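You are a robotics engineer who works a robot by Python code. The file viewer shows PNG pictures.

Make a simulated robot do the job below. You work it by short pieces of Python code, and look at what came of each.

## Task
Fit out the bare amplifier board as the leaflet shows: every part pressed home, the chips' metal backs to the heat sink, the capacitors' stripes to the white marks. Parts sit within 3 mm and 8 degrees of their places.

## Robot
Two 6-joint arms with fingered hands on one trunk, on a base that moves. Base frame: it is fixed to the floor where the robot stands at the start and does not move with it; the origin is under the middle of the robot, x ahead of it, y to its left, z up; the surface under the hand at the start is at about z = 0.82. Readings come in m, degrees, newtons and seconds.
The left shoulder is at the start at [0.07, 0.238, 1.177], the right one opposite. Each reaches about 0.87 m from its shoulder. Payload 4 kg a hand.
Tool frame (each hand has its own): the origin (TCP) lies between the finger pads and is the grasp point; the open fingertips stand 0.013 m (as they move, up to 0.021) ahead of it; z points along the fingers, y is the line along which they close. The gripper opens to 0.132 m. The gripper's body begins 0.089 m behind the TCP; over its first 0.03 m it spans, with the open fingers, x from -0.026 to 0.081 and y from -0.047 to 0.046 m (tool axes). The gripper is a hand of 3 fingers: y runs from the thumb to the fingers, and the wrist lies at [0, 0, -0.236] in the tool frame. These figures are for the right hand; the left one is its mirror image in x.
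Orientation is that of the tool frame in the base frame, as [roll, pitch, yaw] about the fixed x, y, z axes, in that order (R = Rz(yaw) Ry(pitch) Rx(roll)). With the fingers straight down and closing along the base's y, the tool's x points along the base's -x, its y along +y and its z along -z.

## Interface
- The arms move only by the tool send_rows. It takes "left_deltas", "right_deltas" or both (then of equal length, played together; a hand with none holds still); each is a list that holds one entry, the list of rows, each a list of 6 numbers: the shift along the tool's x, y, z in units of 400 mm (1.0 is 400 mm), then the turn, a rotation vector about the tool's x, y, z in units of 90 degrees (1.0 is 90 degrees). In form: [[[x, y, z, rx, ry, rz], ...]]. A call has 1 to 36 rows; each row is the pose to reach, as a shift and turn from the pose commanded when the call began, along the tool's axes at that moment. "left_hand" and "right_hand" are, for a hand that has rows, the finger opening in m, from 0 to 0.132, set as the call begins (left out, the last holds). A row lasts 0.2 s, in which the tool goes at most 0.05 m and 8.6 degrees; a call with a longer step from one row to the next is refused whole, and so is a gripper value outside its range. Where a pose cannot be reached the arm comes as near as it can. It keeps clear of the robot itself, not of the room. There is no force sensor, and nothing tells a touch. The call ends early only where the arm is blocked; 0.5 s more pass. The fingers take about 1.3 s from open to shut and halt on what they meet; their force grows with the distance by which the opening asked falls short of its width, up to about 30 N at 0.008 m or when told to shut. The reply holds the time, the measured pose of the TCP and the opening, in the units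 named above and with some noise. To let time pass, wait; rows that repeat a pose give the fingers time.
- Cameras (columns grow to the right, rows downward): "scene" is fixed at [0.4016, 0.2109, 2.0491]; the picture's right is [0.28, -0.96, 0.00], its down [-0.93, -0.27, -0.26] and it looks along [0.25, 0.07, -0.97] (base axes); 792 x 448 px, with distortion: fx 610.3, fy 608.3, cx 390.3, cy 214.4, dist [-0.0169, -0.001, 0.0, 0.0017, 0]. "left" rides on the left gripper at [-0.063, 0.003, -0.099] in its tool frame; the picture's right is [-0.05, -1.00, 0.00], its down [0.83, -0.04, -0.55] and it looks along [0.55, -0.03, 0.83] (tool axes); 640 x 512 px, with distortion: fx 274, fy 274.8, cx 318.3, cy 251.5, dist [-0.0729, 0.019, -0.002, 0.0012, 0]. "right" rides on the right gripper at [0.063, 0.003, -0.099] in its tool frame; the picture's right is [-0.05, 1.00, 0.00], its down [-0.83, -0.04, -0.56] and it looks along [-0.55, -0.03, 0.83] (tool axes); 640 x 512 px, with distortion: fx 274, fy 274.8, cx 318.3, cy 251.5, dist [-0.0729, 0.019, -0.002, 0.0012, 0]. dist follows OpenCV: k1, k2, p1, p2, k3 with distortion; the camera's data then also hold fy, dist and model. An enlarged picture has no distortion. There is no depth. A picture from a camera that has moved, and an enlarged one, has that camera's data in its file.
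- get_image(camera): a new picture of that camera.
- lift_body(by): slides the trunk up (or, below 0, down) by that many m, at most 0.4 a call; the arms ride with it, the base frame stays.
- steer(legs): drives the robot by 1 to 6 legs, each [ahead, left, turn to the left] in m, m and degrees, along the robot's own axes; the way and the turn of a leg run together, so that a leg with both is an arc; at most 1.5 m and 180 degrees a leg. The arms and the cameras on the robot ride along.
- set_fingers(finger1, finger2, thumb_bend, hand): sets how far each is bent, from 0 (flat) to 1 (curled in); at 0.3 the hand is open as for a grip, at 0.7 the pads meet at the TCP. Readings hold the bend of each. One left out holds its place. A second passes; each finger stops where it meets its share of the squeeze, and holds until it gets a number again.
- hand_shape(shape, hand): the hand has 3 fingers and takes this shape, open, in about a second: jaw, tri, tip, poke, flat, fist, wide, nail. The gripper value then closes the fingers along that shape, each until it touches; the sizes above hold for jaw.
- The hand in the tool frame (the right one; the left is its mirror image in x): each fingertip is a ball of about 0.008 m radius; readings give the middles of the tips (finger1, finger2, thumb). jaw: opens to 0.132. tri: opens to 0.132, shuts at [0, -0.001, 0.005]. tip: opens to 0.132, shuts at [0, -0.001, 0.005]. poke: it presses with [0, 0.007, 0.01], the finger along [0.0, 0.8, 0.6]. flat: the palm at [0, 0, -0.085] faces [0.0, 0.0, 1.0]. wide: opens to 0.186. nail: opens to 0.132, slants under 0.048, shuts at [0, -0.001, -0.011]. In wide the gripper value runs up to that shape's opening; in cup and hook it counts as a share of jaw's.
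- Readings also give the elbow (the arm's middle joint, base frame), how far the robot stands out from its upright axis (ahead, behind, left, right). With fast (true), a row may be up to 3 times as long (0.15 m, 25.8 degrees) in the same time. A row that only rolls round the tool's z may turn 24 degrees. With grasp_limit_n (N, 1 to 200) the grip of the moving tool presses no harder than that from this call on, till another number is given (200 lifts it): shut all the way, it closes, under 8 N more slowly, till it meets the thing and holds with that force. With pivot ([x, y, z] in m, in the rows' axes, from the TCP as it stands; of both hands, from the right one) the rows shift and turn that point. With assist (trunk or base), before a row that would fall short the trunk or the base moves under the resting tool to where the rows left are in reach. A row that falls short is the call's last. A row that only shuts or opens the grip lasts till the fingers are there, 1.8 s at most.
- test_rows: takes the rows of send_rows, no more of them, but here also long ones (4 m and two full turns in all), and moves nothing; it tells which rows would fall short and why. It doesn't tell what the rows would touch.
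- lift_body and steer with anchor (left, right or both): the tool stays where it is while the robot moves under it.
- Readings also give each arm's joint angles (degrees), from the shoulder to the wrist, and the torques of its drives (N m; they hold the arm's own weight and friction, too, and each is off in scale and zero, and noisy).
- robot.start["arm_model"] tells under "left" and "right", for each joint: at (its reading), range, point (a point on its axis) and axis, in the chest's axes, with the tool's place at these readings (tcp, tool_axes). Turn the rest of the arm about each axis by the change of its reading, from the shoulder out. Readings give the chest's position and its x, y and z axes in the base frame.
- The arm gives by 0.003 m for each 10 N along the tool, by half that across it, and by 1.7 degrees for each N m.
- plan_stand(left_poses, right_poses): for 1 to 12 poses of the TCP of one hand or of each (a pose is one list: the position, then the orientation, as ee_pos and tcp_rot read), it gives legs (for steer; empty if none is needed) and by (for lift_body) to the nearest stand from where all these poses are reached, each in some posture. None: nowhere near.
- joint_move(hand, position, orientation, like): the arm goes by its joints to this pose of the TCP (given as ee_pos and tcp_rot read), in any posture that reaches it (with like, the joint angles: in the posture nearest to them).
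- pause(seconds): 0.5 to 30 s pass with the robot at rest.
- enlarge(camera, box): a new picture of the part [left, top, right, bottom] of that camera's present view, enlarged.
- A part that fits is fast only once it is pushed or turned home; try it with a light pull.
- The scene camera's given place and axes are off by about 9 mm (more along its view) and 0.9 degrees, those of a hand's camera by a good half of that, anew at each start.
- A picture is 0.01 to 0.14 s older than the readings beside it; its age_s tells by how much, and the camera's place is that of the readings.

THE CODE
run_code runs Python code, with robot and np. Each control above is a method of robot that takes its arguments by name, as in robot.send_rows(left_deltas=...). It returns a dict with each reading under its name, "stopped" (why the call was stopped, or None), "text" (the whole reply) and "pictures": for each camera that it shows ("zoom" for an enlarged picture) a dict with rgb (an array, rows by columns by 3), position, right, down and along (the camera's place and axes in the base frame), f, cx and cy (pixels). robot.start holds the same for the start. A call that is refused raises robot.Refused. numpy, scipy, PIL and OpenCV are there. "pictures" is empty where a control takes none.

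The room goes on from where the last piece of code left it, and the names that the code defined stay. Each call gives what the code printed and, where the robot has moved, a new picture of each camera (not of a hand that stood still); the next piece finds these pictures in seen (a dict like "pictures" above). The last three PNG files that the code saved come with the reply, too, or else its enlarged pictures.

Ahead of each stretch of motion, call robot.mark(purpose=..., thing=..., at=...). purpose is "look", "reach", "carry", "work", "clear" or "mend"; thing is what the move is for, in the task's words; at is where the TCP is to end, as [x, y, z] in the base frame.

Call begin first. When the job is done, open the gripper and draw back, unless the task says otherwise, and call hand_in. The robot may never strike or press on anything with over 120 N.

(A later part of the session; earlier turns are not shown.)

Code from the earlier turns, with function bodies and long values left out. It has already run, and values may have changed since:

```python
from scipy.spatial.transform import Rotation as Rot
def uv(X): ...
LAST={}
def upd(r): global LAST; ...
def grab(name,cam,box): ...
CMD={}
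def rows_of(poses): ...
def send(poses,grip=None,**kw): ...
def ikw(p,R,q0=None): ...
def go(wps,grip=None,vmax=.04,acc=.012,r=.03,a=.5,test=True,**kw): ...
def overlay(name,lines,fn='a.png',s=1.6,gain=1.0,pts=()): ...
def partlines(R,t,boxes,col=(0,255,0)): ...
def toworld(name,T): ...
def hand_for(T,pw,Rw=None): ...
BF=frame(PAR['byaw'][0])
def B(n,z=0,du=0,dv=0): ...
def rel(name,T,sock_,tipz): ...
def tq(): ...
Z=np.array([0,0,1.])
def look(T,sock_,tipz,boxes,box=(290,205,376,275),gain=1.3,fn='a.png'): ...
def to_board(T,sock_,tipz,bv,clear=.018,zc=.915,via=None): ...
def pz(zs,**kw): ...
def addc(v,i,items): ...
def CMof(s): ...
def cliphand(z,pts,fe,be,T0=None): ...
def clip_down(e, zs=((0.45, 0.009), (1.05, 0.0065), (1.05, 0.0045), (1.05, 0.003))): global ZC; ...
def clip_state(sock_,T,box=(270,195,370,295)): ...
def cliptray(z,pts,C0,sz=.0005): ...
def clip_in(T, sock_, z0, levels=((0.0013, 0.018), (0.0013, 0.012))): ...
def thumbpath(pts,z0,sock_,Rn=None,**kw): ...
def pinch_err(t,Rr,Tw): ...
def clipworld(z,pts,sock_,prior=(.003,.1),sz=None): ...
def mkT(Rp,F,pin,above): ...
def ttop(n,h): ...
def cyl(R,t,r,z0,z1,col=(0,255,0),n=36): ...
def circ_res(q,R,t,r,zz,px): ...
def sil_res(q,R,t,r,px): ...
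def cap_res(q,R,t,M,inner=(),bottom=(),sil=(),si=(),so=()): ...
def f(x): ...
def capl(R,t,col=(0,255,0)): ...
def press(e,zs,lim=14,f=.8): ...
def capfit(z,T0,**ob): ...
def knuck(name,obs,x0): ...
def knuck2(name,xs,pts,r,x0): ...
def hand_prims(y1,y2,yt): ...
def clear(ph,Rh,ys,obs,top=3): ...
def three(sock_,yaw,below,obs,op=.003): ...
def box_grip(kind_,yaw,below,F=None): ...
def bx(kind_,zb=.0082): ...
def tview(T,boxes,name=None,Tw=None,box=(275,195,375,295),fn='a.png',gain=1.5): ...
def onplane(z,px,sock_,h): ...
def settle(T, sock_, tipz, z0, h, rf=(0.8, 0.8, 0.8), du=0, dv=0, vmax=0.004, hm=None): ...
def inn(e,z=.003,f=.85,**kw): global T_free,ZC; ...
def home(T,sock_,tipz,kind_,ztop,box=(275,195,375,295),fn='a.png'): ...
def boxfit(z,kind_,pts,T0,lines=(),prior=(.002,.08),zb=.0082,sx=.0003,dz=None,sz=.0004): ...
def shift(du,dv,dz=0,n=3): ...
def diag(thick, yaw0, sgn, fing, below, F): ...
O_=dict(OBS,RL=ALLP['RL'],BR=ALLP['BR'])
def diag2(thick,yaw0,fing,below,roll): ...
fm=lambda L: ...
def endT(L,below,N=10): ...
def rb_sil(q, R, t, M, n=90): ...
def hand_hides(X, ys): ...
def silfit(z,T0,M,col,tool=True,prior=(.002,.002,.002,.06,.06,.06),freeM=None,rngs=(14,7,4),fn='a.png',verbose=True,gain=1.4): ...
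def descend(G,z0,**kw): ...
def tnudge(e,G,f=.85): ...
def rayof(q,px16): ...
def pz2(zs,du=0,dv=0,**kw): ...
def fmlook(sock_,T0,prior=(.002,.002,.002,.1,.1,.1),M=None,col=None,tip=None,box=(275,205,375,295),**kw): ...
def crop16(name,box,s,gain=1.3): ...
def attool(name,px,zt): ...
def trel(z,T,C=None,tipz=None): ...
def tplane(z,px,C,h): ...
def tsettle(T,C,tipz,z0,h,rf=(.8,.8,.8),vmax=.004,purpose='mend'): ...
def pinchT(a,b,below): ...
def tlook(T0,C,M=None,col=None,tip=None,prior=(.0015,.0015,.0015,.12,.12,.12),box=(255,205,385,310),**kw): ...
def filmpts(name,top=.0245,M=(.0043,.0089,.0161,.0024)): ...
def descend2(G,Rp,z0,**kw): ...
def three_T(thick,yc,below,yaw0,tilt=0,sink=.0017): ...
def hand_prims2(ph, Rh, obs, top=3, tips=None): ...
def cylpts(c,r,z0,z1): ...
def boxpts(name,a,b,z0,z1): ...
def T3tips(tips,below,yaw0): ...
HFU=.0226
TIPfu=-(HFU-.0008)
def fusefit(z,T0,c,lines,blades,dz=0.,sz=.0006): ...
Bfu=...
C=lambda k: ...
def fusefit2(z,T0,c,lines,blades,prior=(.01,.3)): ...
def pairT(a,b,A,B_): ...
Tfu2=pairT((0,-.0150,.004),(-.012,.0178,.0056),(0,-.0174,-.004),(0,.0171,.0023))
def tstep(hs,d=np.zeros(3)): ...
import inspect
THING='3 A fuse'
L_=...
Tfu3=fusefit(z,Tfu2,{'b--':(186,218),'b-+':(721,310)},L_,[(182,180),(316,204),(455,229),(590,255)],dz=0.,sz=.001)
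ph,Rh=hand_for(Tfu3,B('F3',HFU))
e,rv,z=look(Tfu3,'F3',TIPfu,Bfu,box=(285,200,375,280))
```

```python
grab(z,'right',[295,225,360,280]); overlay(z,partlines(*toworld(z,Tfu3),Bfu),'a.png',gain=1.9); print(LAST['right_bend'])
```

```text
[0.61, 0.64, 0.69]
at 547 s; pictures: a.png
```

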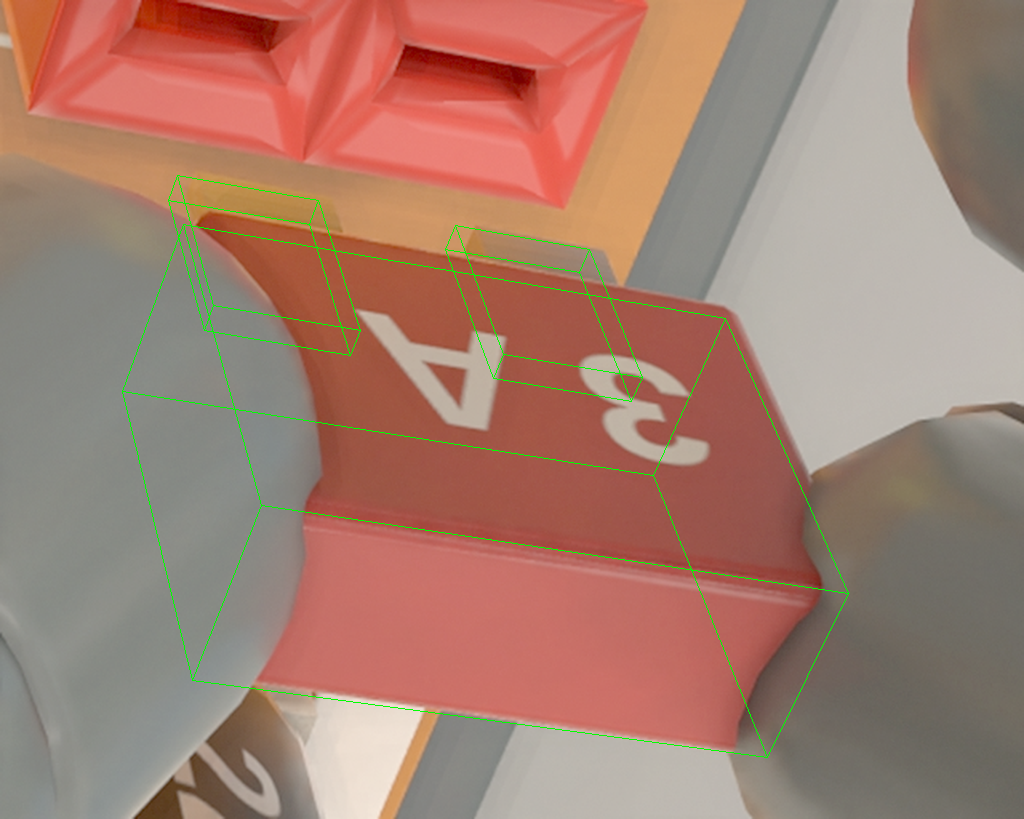

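```python
sh=lambda P:[(x+13,y-5) for x,y in P]
L2=[(a,b,sh(pp)) for a,b,pp in L_]
Tfu4=fusefit(z,Tfu3,{'b--':(199,213),'b-+':(733,304)},L2,sh([(182,180),(316,204),(455,229),(590,255)]),dz=0.,sz=.0005)
rel(z,Tfu4,'F3',TIPfu)
settle(Tfu4,'F3',TIPfu,z,.0088); tq()
e,rv,z=look(Tfu4,'F3',TIPfu,Bfu,box=(290,210,366,280),gain=1.7)
```

```text
res [-1.4  2.9  2.5  4.5 -2.2 -2.1  1.  -1.6  0.2 -1.9 -0.3 -2.9  0.6  2.2  2.8  0.1  0.8 -0.3 -3.6 -3.4  0.1  0.2  0.  -0.   0.  -0.   0. ]
t mm [-6.6  3.9  3.4] sd [0.2 0.1 0.3] rot sd [0.3 0.2 0.2]
turn [0.1 0.1 0.1] shift [-0.3  0.3  0. ] tips [array([-24.5,  11.6,   1. ]), array([-0.5, 16. , -1.6]), array([ -0.9, -15.5,  -3.2])]
   tip rel socket mm [-0.2 -0.2 18.9] rot [ 0.  -0.2 -0.1]
t 548.2 tcp uvz [0.8191 0.0111 0.8699] rot [169.6, 3.8, -146.9] w 0.0205 | base uv [0.1974 0.2708] phi 36.0 chest z 1.3937 | q [-18.1, 62.1, 0.0, 76.3, 78.6, -62.4, -94.4]
   err uvz mm [ 1.5 -1.4  0.3] rot [-0.16  0.04  0.21]
   torques [3.26, 12.45, -0.19, 1.9, 0.03, 0.03, 0.09] tips [[0.0118, 0.0237, 0.0047], [-0.0119, 0.0184, 0.0081], [0.0, -0.0105, 0.0036]]
   located: n 117 rms mm 0.07 d [-1.3  1.6 -0.1] [ 0.16 -0.33 -0.13] sd [0.05 0.07 0.11] tcp [817.8  12.7 869.8]
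   tip rel socket mm [0.3 0.7 9.1] rot [ 0.1 -0.   0.3]
   view r248_z
at 548 s; pictures: scene, right, a.png
```

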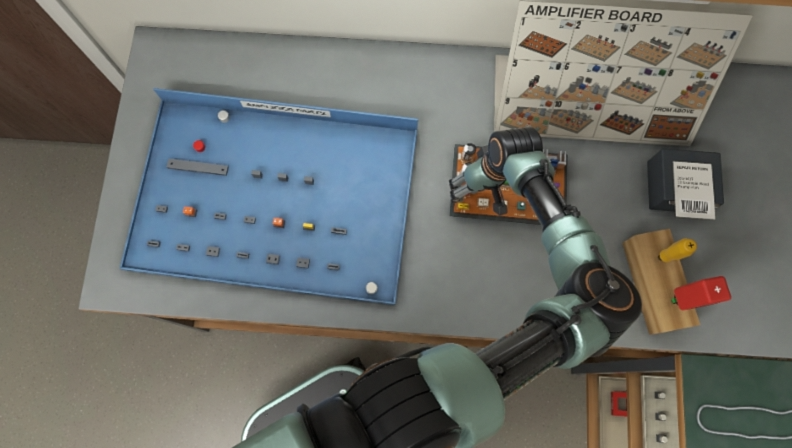

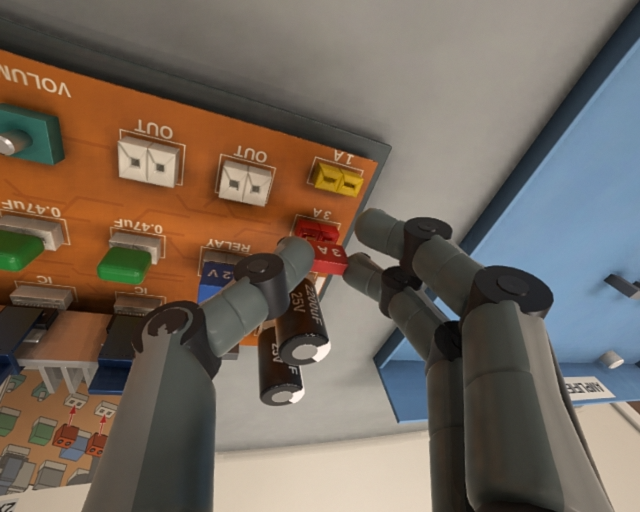

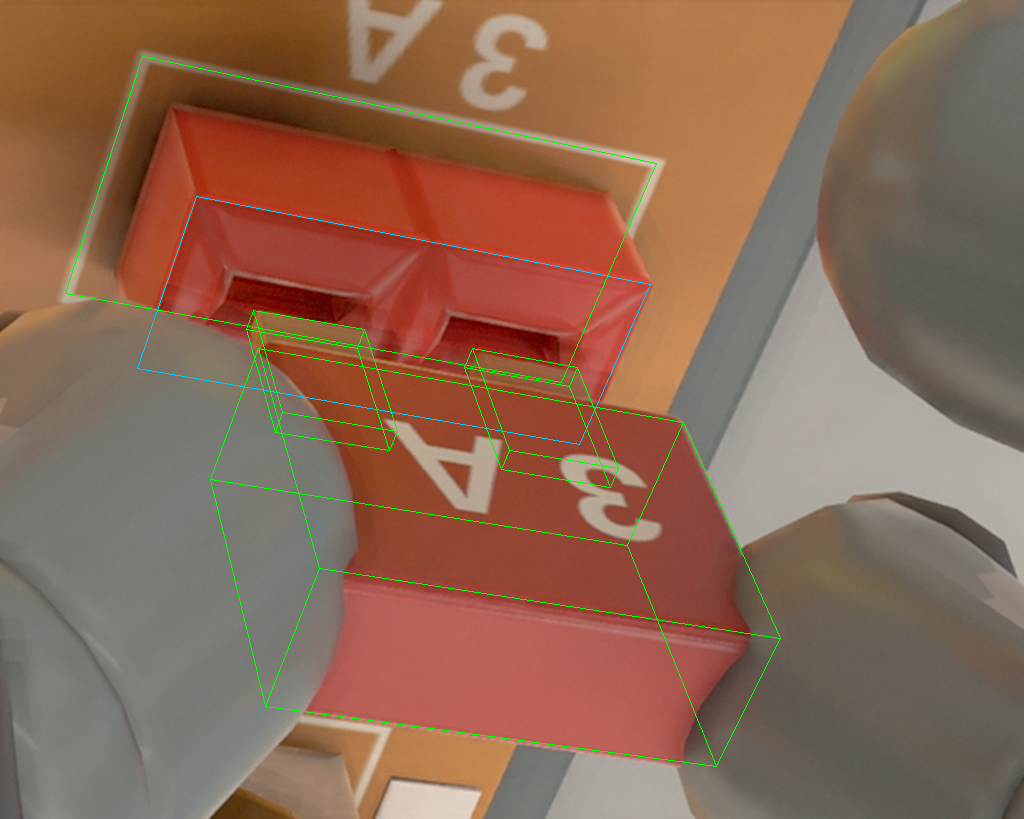

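```python
inn(e,.0035); tq(); print(LAST['right_bend'])
e,rv,z=look(Tfu4,'F3',TIPfu,Bfu,box=(290,210,366,280),gain=1.7)
```

```text
t 549.6 tcp uvz [0.8171 0.0116 0.8661] rot [169.5, 3.9, -146.9] w 0.0203 | base uv [0.1974 0.2708] phi 36.0 chest z 1.3942 | q [-17.5, 61.2, 0.0, 75.5, 77.9, -62.5, -95.1]
   err uvz mm [-0.2 -0.3  2.1] rot [-0.03 -0.01  0.21]
   hand pushes with uvz N [-0.4  0.4 -2.6]
   torques [2.38, 11.48, -0.26, 1.66, 0.08, -0.04, 0.06] tips [[0.0118, 0.0237, 0.0047], [-0.0119, 0.0184, 0.0081], [-0.0001, -0.0099, 0.0045]]
[0.61, 0.63, 0.69]
   located: n 114 rms mm 0.06 d [ 0.2  0.1 -0.1] [ 0.01 -0.37 -0.14] sd [0.04 0.06 0.1 ] tcp [817.4  11.7 866. ]
   tip rel socket mm [-0.1 -0.3  5.3] rot [ 0.1 -0.1  0.3]
   view r249_z
at 550 s; pictures: scene, right, a.png
```

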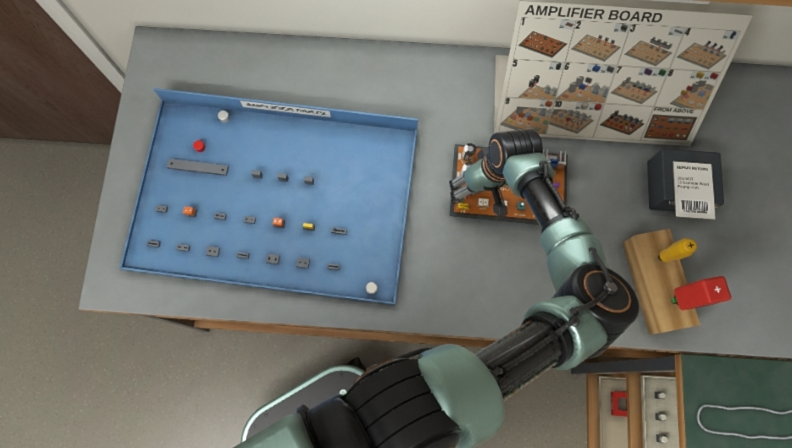

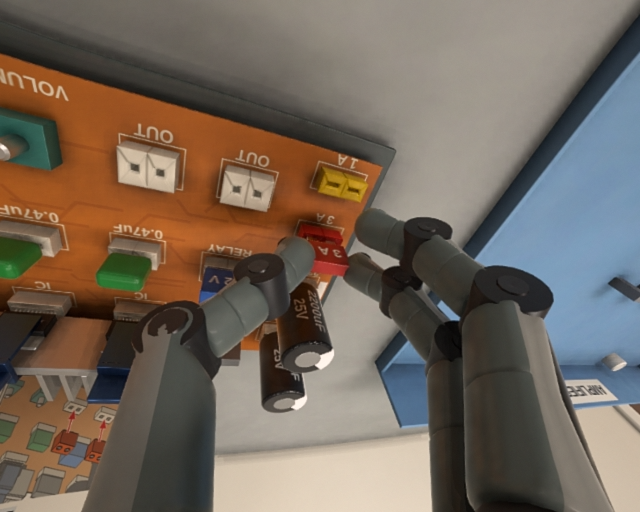

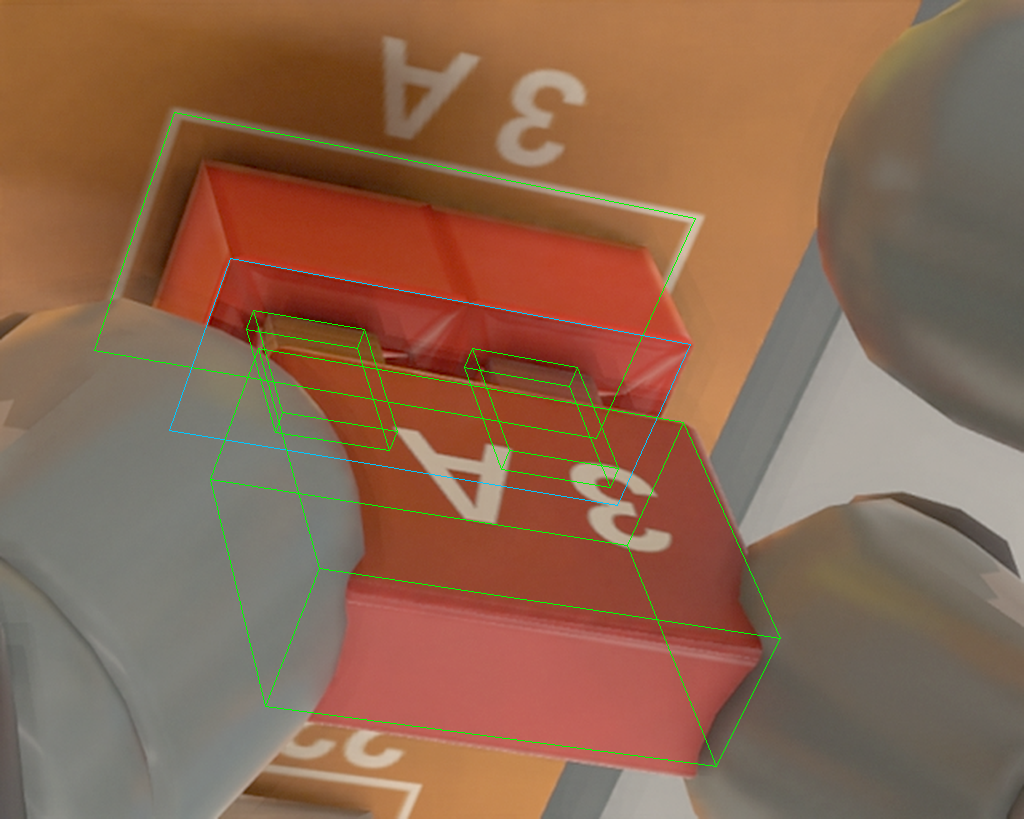

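```python
robot.mark(purpose='work',thing=THING,at=list(CMD['p']-Z*.006))
pz([3.2,3.0,2.8,2.6,2.4,2.1,1.8,1.4,1.0,.6],grasp_limit_n=26); tq(); print(LAST['right_bend'])
e,rv,z=look(Tfu4,'F3',TIPfu,Bfu,box=(290,210,366,280),gain=1.7)
```

```text
t 551.7 tcp uvz [0.8199 0.0111 0.8602] rot [169.4, 3.7, -146.9] w 0.0185 | base uv [0.1974 0.2708] phi 36.0 chest z 1.3926 | q [-16.3, 59.9, 0.0, 74.3, 76.8, -63.1, -95.9]
   err uvz mm [ 2.6 -0.8 -0.9] rot [-0.01  0.21  0.22]
   hand pushes with uvz N [-0.3 -0.   1.4]
   torques [3.21, 13.0, -0.31, 2.04, 0.18, 0.03, 0.11] tips [[0.0118, 0.0237, 0.0047], [-0.0116, 0.014, 0.0059], [-0.0008, -0.0081, 0.0038]]
[0.61, 0.66, 0.69]
   located: n 108 rms mm 0.06 d [-1.2  0.5  0.2] [-0.01 -0.47 -0.16] sd [0.04 0.05 0.1 ] tcp [818.7  11.5 860.4]
   tip rel socket mm [ 1.2 -0.4 -0.3] rot [0.1 0.  0.3]
   view r250_z
at 552 s; pictures: scene, right, a.png
```

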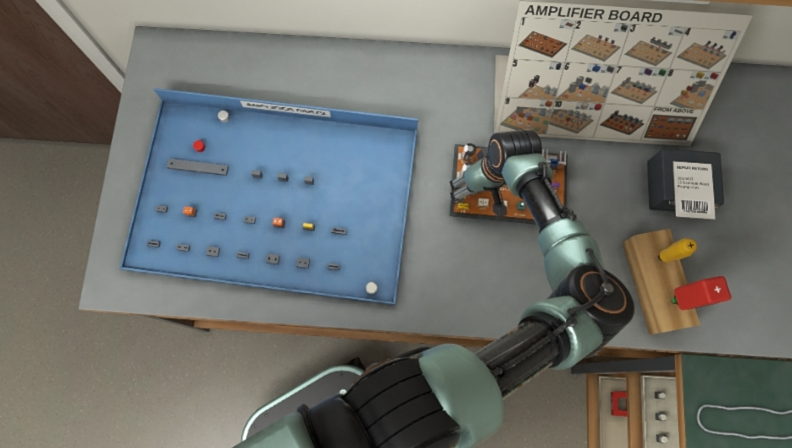

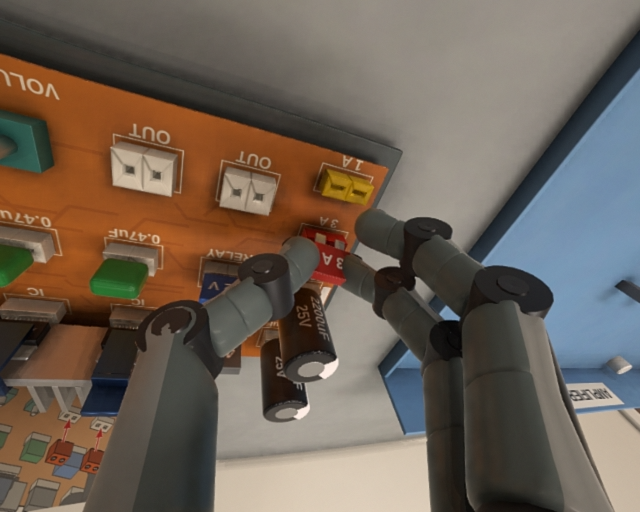

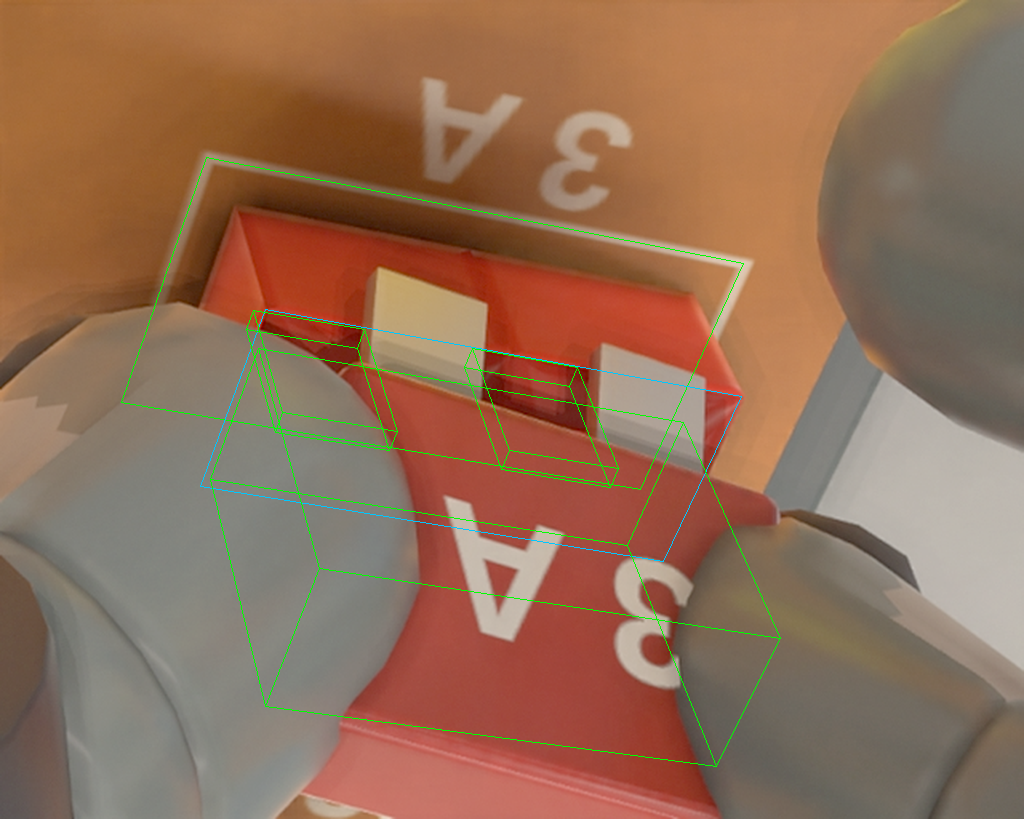

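```python
grab(z,'right',[285,215,380,300]); overlay(z,[],'a.png',gain=1.7); print(LAST['right_fingertips'],LAST['right_bend'])
```

```text
[[0.0118, 0.0237, 0.0047], [-0.0116, 0.014, 0.0059], [-0.0008, -0.0081, 0.0038]] [0.61, 0.66, 0.69]
at 552 s; pictures: a.png
```

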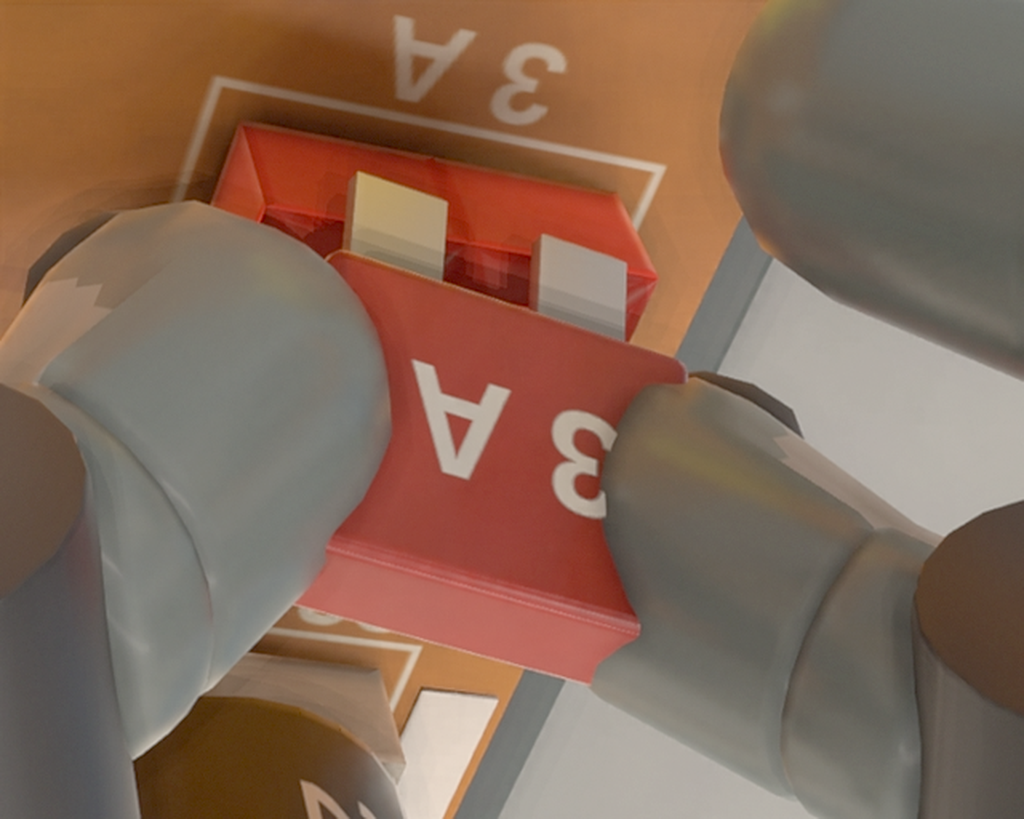

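```python
robot.mark(purpose='mend',thing=THING,at=list(CMD['p']+Z*.012))
p=CMD['p'].copy(); send([(p+Z*h/1000,CMD['R']) for h in (2,5,8,10,11,12,12)],grasp_limit_n=12); tq(); print(LAST['right_bend'])
e,rv,z=look(Tfu4,'F3',TIPfu,[],box=(285,215,380,300),gain=1.7)
for k in O_: 
    q=(O_[k]-B('F3'))@BF*1000; print(k,q.min(0).round(1),q.max(0).round(1))
```

```text
t 553.3 tcp uvz [0.8177 0.0107 0.8735] rot [169.5, 3.9, -146.9] w 0.0217 | base uv [0.1974 0.2708] phi 36.0 chest z 1.3926 | q [-19.0, 63.1, 0.0, 77.0, 79.6, -61.8, -94.1]
   err uvz mm [ 0.5 -1.2  0.4] rot [-0.03 -0.01  0.21]
   torques [3.67, 11.9, -0.23, 1.5, 0.09, -0.07, 0.04] tips [[0.0118, 0.0237, 0.0047], [-0.0116, 0.011, 0.0053], [-0.0003, -0.0111, 0.0046]]
[0.61, 0.68, 0.68]
   located: n 127 rms mm 0.07 d [-0.4  0.7 -0.2] [-0.01 -0.31 -0.13] sd [0.05 0.07 0.11] tcp [817.4  11.4 873.3]
   tip rel socket mm [-0.1 -0.6 12.6] rot [ 0.1 -0.1  0.3]
   view r251_z
sink [  70. -199.    8.] [ 98.  -59.   37.6]
CP1 [ 67.6 -14.4   0. ] [92.4 10.4 48. ]
CP2 [ 25.6 -14.4   0. ] [50.4 10.4 48. ]
C1 [ 61.9 -90.9  17. ] [ 77.5 -77.1  52.2]
IC1 [ 64.7 -94.    8. ] [ 69.3 -74.   23. ]
C2 [  61.9 -135.9   17. ] [  77.5 -122.1   52.2]
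IC2 [  64.7 -139.     8. ] [  69.3 -119.    23. ]
C3 [  61.9 -180.9   17. ] [  77.5 -167.1   52.2]
IC3 [  64.7 -184.     8. ] [  69.3 -164.    23. ]
RL [ 24.7 -51.7   8. ] [ 39.3 -32.3  24.4]
BR [ 72.7 -48.6   8. ] [ 79.3 -27.4  25.5]
FM1 [ 21.7 -92.9   8.4] [ 30.3 -75.1  24.5]
FM2 [  21.7 -134.9    8.4] [  30.3 -117.1   24.5]
K1 [ -26. -126.    0.] [ -10.  -110.    17.5]
K2 [ -26. -162.    0.] [ -10.  -146.    17.5]
K3 [ -26. -198.    0.] [ -10.  -182.    17.5]
TN [  22.7 -188.8    8. ] [  29.3 -159.2   32.2]
at 553 s; pictures: scene, right, a.png
```

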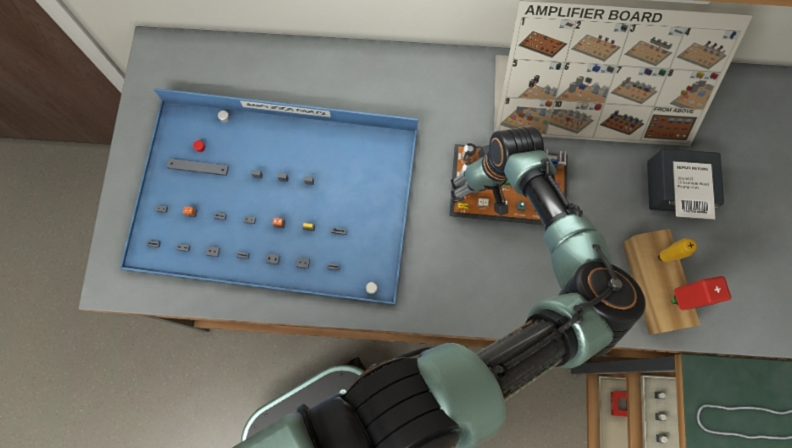

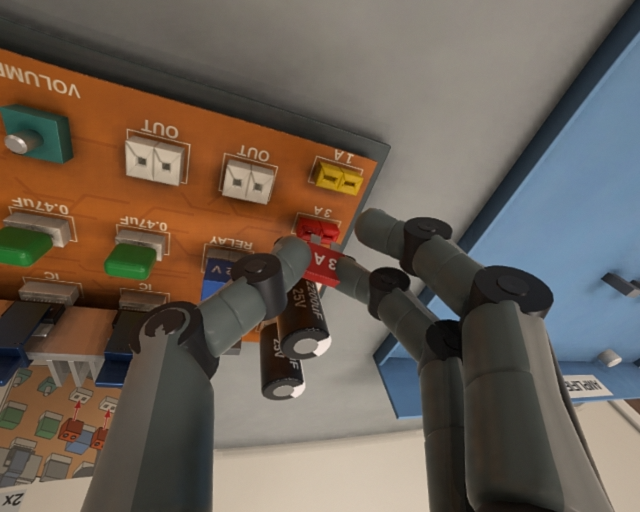

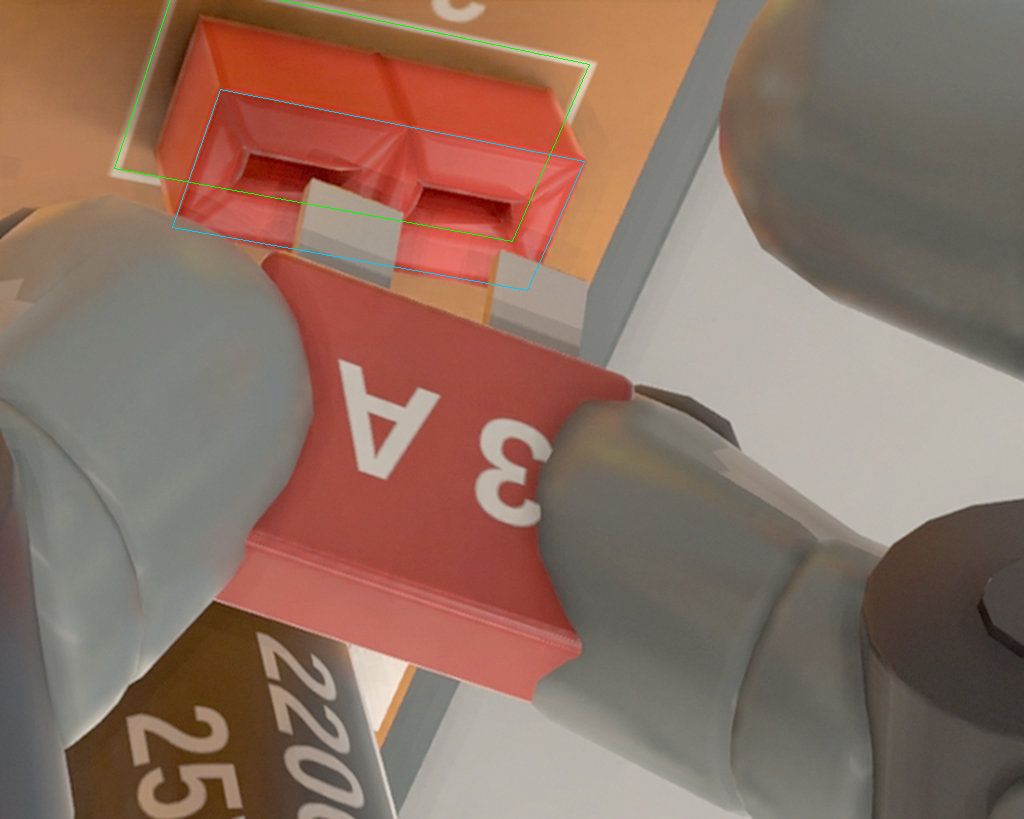

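```python
L_=[('t+-','t++',[(220,601),(528,700)]),('t--','t-+',[(255,540),(572,645)]),('b--','b-+',[(290,258),(610,374)])]
T0=(Tfu4[0]@Rot.from_euler('y',25,degrees=True).as_matrix(),Tfu4[1]+[0,0,-.006])
Tfu5=fusefit2(z,T0,{'b--':(267,250),'b-+':(636,383)},L_,[(312,178),(404,209),(501,250),(588,281)])
overlay(z,partlines(*toworld(z,Tfu5),Bfu),'a.png',gain=1.7); rel(z,Tfu5,'F3',TIPfu)
```

```text
res [ 0.3  0.8 -1.   0.3 -0.  -0.6  1.1  1.2 -1.  -2.1  1.  -0.8 -0.7 -1.6  1.4  0.9 -0.8 -0.5 -0.2 -0.5  0.1 -0.6 -0.3  0.3]
t mm [-8.9 -0.9 -1.7] sd [0.4 0.1 0.5] rot sd [0.6 0.4 0.5]
turn [12.3 -0.7  0.7] shift [ 4.2 -3.3  0.2] tips [array([-24.3,  12.9, -17.8]), array([ 0.3, 11.8, -7.6]), array([ -0.4, -13. ,  -7. ])]
   tip rel socket mm [-5.  -0.4 19.3] rot [12.3 24.1 -1.7]
at 553 s; pictures: a.png
```

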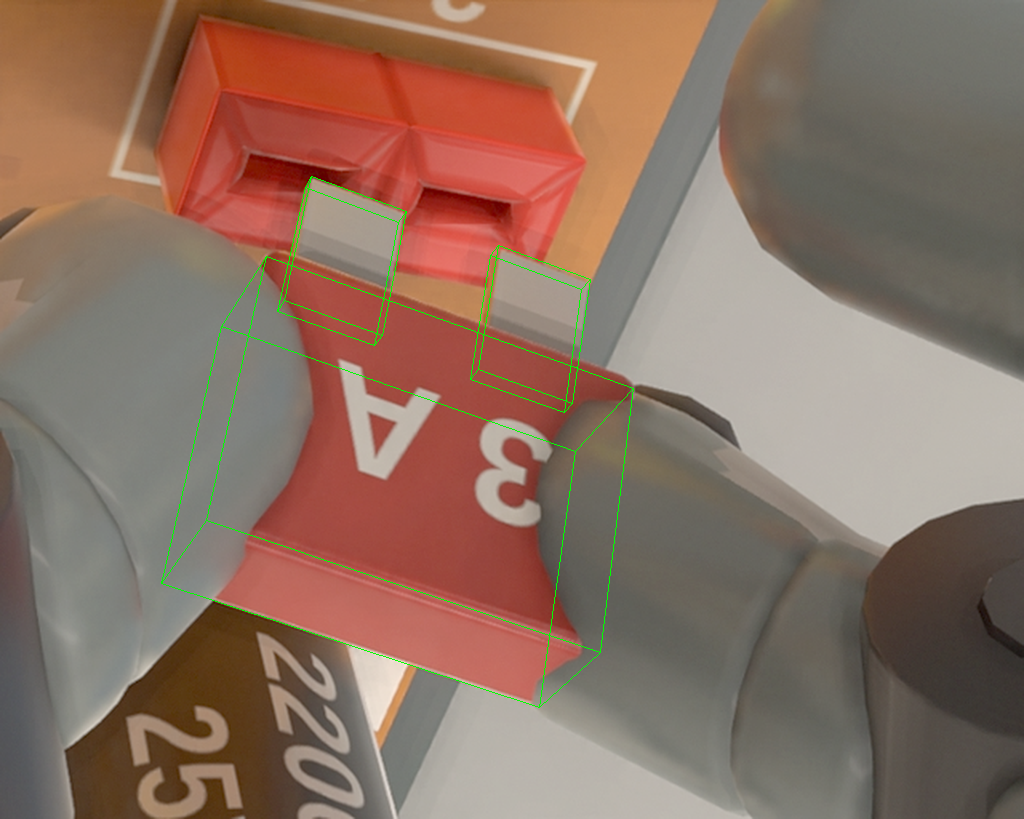

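```python
print(Tfu5[0].round(2)); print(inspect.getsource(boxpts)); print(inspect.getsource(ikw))
def gridbox(c,a,b,z0,z1,n=7): return np.array([c+BF@[x,y,zz] for x in np.linspace(-a,a,n) for y in np.linspace(-b,b,2*n) for zz in np.linspace(z0,z1,3)])
O3=dict(O_); O3['F1s']=gridbox(B('F1'),.0042,.0102,0,.008); O3['O1s']=gridbox(B('O1'),.007,.010,0,.008); O3['board']=gridbox(B('F3',0,-.01,-.02),.035,.04,-.001,0,n=25); O3['table']=gridbox(B('F3',0,-.03,.05),.06,.06,-.0142,-.014,n=25)
for tz in (.006,.003,.0008):
    ph,Rh=hand_for(Tfu5,B('F3',tz-TIPfu))
    for f1 in ([.012,.074,.005],[.012,.06,.0055],[.012,.008,.005],[.012,.003,.003]):
        print(tz,f1,hand_prims2(ph,Rh,O3,4,[f1]+LAST['right_fingertips'][1:]))
print(uv(ph),Rot.from_matrix(Rh).as_euler('xyz',degrees=True))
print(robot.test_rows(right_deltas=[rows_of([(ph,Rh)])])['text'])
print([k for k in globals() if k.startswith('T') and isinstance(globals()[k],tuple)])
```

```text
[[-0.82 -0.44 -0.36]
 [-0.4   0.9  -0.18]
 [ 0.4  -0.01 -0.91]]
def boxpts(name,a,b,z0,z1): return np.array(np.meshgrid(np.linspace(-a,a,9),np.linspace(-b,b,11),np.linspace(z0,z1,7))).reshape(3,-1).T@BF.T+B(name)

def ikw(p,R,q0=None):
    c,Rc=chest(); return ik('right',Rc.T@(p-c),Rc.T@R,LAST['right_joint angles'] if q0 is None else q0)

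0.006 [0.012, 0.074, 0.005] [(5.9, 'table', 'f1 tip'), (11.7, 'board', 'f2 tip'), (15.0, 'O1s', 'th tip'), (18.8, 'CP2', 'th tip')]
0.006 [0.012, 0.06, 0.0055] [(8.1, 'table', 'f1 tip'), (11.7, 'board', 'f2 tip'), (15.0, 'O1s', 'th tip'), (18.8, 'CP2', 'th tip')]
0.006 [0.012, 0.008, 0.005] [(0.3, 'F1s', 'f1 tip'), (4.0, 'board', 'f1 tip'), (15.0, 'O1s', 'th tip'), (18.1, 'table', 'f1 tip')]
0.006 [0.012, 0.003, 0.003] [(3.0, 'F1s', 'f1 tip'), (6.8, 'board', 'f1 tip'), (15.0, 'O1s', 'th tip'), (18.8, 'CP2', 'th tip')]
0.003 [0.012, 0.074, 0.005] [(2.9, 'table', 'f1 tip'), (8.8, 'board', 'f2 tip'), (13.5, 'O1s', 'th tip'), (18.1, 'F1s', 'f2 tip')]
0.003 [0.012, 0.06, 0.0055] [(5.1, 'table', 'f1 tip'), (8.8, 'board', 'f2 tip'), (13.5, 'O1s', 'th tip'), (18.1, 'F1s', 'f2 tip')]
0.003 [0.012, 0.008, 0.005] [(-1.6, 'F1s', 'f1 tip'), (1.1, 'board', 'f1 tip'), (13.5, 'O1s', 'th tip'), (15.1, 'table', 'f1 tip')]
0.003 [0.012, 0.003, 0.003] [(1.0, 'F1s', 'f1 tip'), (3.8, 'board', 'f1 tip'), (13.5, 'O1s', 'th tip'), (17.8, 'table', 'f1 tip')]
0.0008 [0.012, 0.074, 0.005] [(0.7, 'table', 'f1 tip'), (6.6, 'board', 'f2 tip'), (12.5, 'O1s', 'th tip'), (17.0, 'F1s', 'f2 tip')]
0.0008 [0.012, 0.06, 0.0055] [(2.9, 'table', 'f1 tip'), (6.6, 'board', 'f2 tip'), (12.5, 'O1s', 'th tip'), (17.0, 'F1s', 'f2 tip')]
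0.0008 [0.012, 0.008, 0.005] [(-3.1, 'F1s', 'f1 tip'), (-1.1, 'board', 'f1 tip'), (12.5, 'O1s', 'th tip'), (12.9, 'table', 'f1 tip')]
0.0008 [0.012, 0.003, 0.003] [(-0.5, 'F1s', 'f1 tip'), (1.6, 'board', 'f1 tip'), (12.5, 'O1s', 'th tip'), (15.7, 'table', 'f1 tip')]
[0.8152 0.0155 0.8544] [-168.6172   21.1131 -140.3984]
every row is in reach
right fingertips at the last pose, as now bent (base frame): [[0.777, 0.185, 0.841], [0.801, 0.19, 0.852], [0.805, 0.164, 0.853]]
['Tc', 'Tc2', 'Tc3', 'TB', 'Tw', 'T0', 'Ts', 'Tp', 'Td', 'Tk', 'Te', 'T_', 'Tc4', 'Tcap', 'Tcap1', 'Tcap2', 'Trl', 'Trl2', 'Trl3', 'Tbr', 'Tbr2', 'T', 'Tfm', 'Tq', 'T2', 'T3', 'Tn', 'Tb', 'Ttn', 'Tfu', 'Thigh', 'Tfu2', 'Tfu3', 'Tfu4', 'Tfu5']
at 553 s; pictures: scene
```

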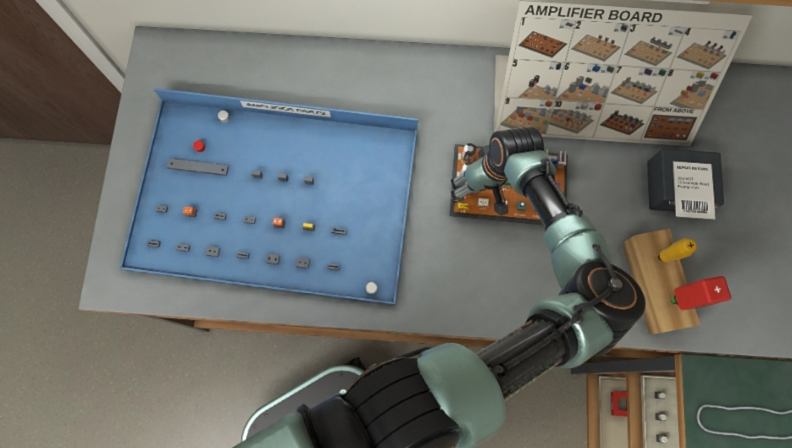

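```python
ph,Rh=hand_for(Tfu5,B('F3',.015-TIPfu)); robot.mark(purpose='mend',thing=THING,at=list(ph))
upd(robot.set_fingers(finger1=.41,hand='right')); tq(); print(LAST['right_bend'])
go([(ph,Rh)],vmax=.02,acc=.005,a=0,grasp_limit_n=22); tq(); print(LAST['right_bend'])
e,rv,z=look(Tfu5,'F3',TIPfu,Bfu,box=(285,205,380,290),gain=1.7)
```

```text
torques [3.58, 12.38, -0.37, 1.73, 0.1, -0.06, 0.06] tips [[0.0121, 0.0459, 0.0075], [-0.0125, 0.0088, 0.0046], [-0.0001, -0.014, 0.0053]]
[0.47, 0.7, 0.68]
t 556.3 tcp uvz [0.815  0.0148 0.8665] rot [-168.5, 21.1, -140.4] w 0.0523 | base uv [0.1974 0.2708] phi 36.0 chest z 1.3926 | q [-36.8, 65.1, 0.0, 98.4, 34.5, -42.9, -54.4]
   err uvz mm [-0.2 -0.7 -2.1] rot [-0.1  -0.04 -0.04]
   torques [2.31, 9.39, -0.23, 2.08, -0.37, -0.02, 0.1] tips [[0.0123, 0.0565, 0.0055], [-0.0116, 0.0115, 0.006], [-0.0007, -0.0112, 0.0041]]
[0.41, 0.67, 0.68]
   located: n 131 rms mm 0.08 d [1.  0.5 0.3] [ 0.15 -0.05 -0.18] sd [0.07 0.05 0.09] tcp [816.   15.3 866.8]
   tip rel socket mm [ 0.9 -0.2 13.2] rot [ 0.  -0.1 -0.2]
   view r252_z
at 556 s; pictures: scene, right, a.png
```

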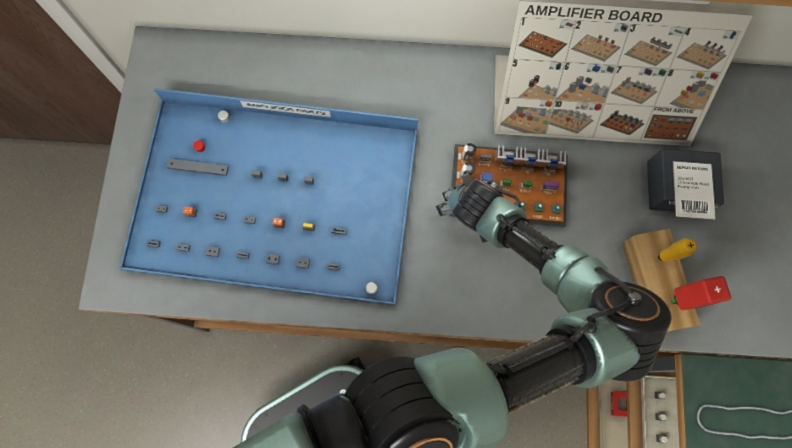

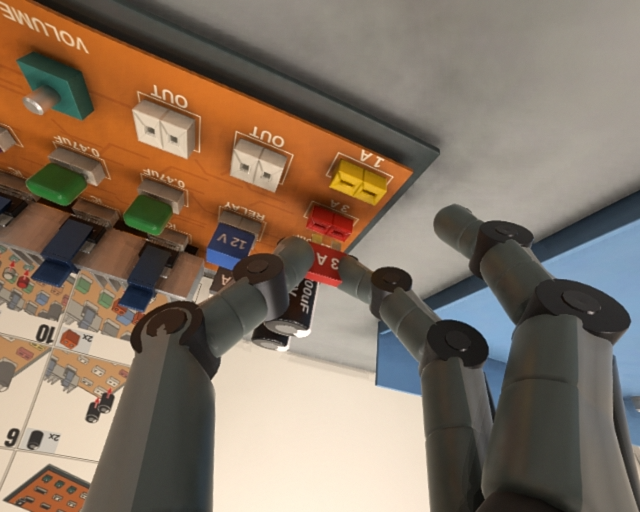

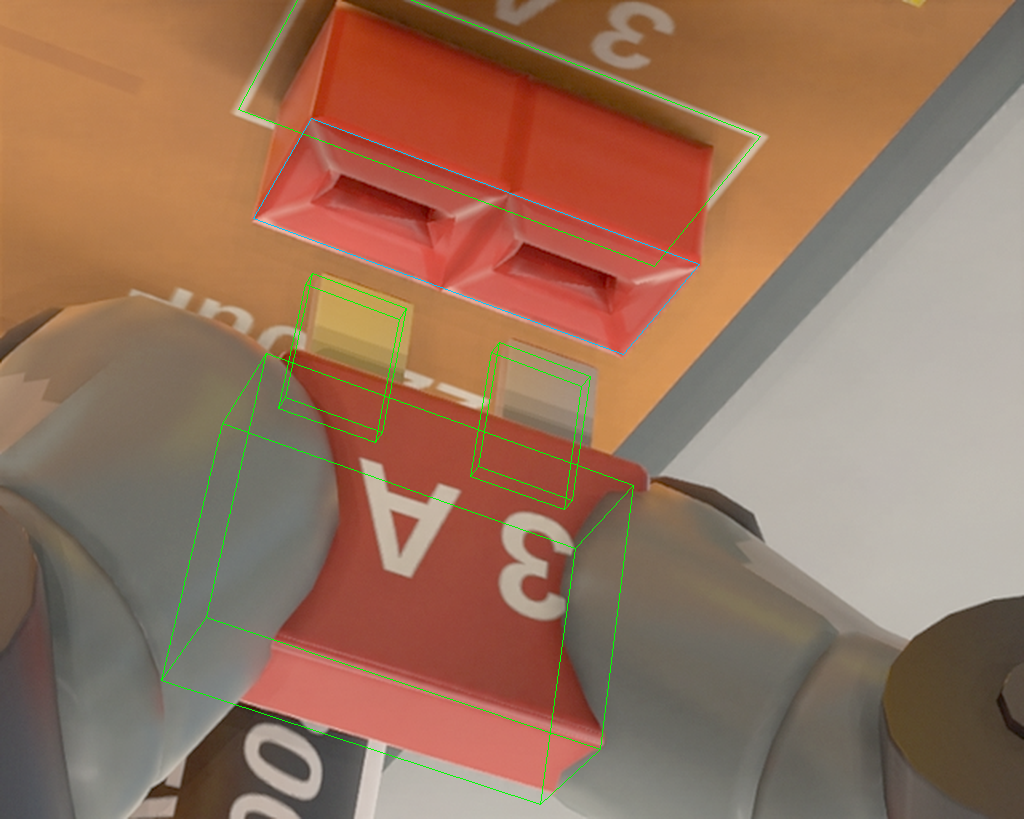

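```python
L_=[('t+-','t++',[(245,702),(548,789)]),('t--','t-+',[(285,637),(592,728)]),('b--','b-+',[(305,353),(620,460)])]
Tfu6=fusefit2(z,Tfu5,{'b--':(284,346),'b-+':(650,470)},L_,[(323,274),(413,304),(511,339),(599,369)],prior=(.0007,.1))
rel(z,Tfu6,'F3',TIPfu)
settle(Tfu6,'F3',TIPfu,z,.0083); tq()
e,rv,z=look(Tfu6,'F3',TIPfu,Bfu,box=(290,212,375,288),gain=1.7)
```

```text
res [-0.4  1.1  0.   0.3 -0.7 -0.7  1.5  0.4 -1.  -1.1  0.5 -0.5  0.7 -0.9  1.3 -0.1 -1.2 -0.3  0.2  1.8 -0.   0.3  0.  -0.1]
t mm [-8.8  0.4 -1.7] sd [0.3 0.1 0.4] rot sd [0.6 0.4 0.4]
turn [-1.9 -0.8 -0.2] shift [-0.6  1.1 -0.2] tips [array([-37.4,  41.6, -22.6]), array([ 0.8, 11.4, -7.7]), array([  0.3, -13.8,  -6.5])]
   tip rel socket mm [ 0.6  0.1 13. ] rot [-1.8 -0.9 -0.5]
t 557.1 tcp uvz [0.8171 0.0142 0.8631] rot [-170.4, 21.1, -140.7] w 0.0523 | base uv [0.1974 0.2708] phi 36.0 chest z 1.3926 | q [-36.9, 65.4, 0.0, 97.1, 37.6, -40.8, -56.8]
   err uvz mm [ 2.2 -0.7 -0.8] rot [ 0.01  0.05 -0.03]
   torques [1.52, 9.91, -0.35, 1.58, -0.22, 0.19, 0.06] tips [[0.0123, 0.0565, 0.0055], [-0.0116, 0.0115, 0.006], [-0.0007, -0.0112, 0.0041]]
   located: n 133 rms mm 0.08 d [-0.5  0.6  0.9] [ 0.04 -0.22 -0.09] sd [0.07 0.05 0.08] tcp [816.6  14.7 864. ]
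   tip rel socket mm [ 0.9  0.1 10.2] rot [-0.4 -0.3  0. ]
   view r253_z
at 557 s; pictures: scene, right, a.png
```

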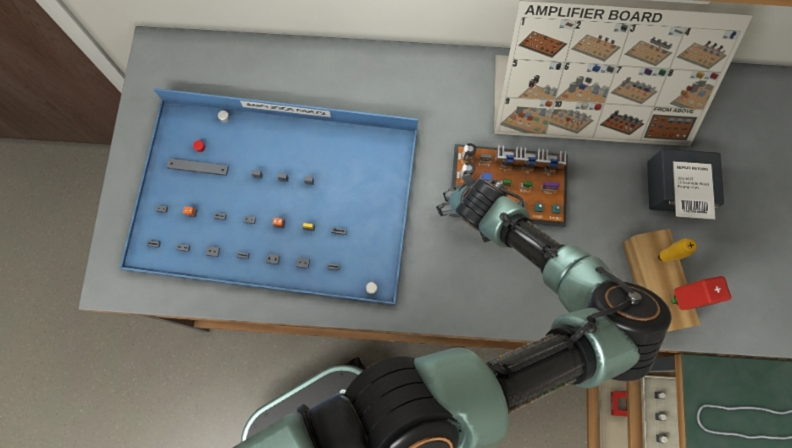

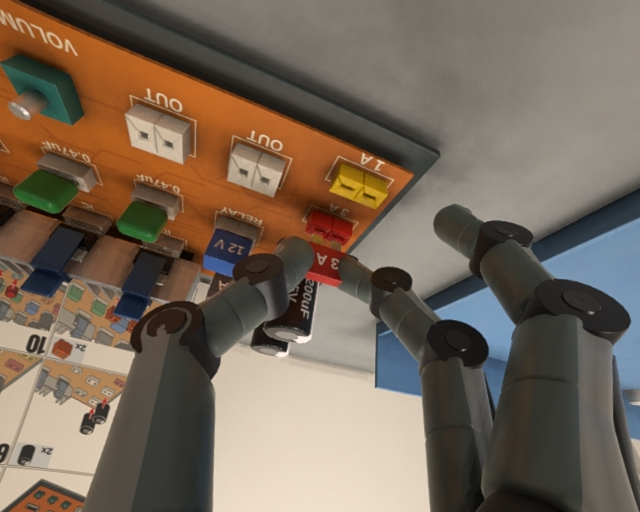

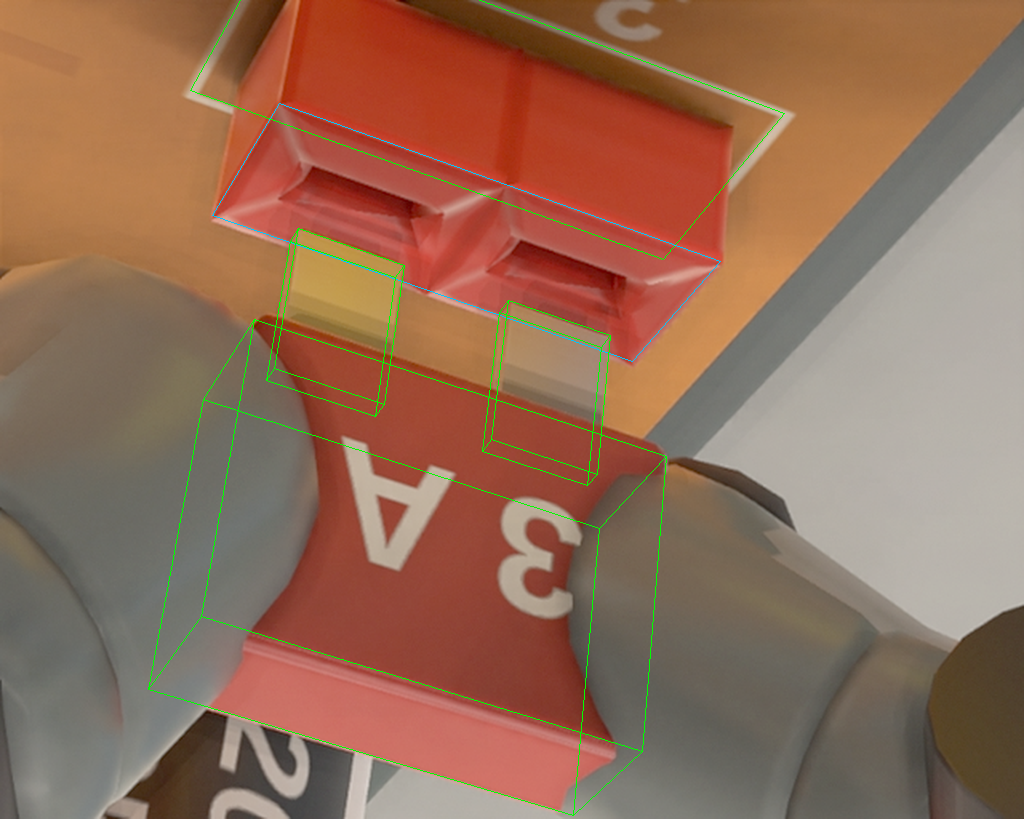

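```python
inn(e,.002); tq(); print(LAST['right_bend'])
e,rv,z=look(Tfu6,'F3',TIPfu,Bfu,box=(290,212,375,288),gain=1.7)
```

```text
t 559.2 tcp uvz [0.8158 0.0128 0.8552] rot [-170.3, 21.1, -140.7] w 0.0585 | base uv [0.1974 0.2708] phi 36.0 chest z 1.3926 | q [-35.5, 62.7, 0.0, 95.8, 37.0, -41.3, -59.2]
   err uvz mm [ 1.7 -2.  -0.5] rot [-0.07  0.01 -0.06]
   hand pushes with uvz N [-1.2  1.1  0.3]
   torques [1.3, 9.43, -0.4, 2.32, -0.06, 0.3, 0.09] tips [[0.0123, 0.0565, 0.0055], [-0.0119, 0.006, 0.0033], [-0.0003, -0.0169, 0.0045]]
[0.41, 0.71, 0.67]
   located: n 139 rms mm 0.06 d [-0.8  0.7  0.5] [ 0.06 -0.11 -0.11] sd [0.07 0.04 0.07] tcp [815.   13.5 855.7]
   tip rel socket mm [-0.7 -1.2  1.9] rot [-0.4 -0.2 -0. ]
   view r254_z
at 559 s; pictures: scene, right, a.png
```

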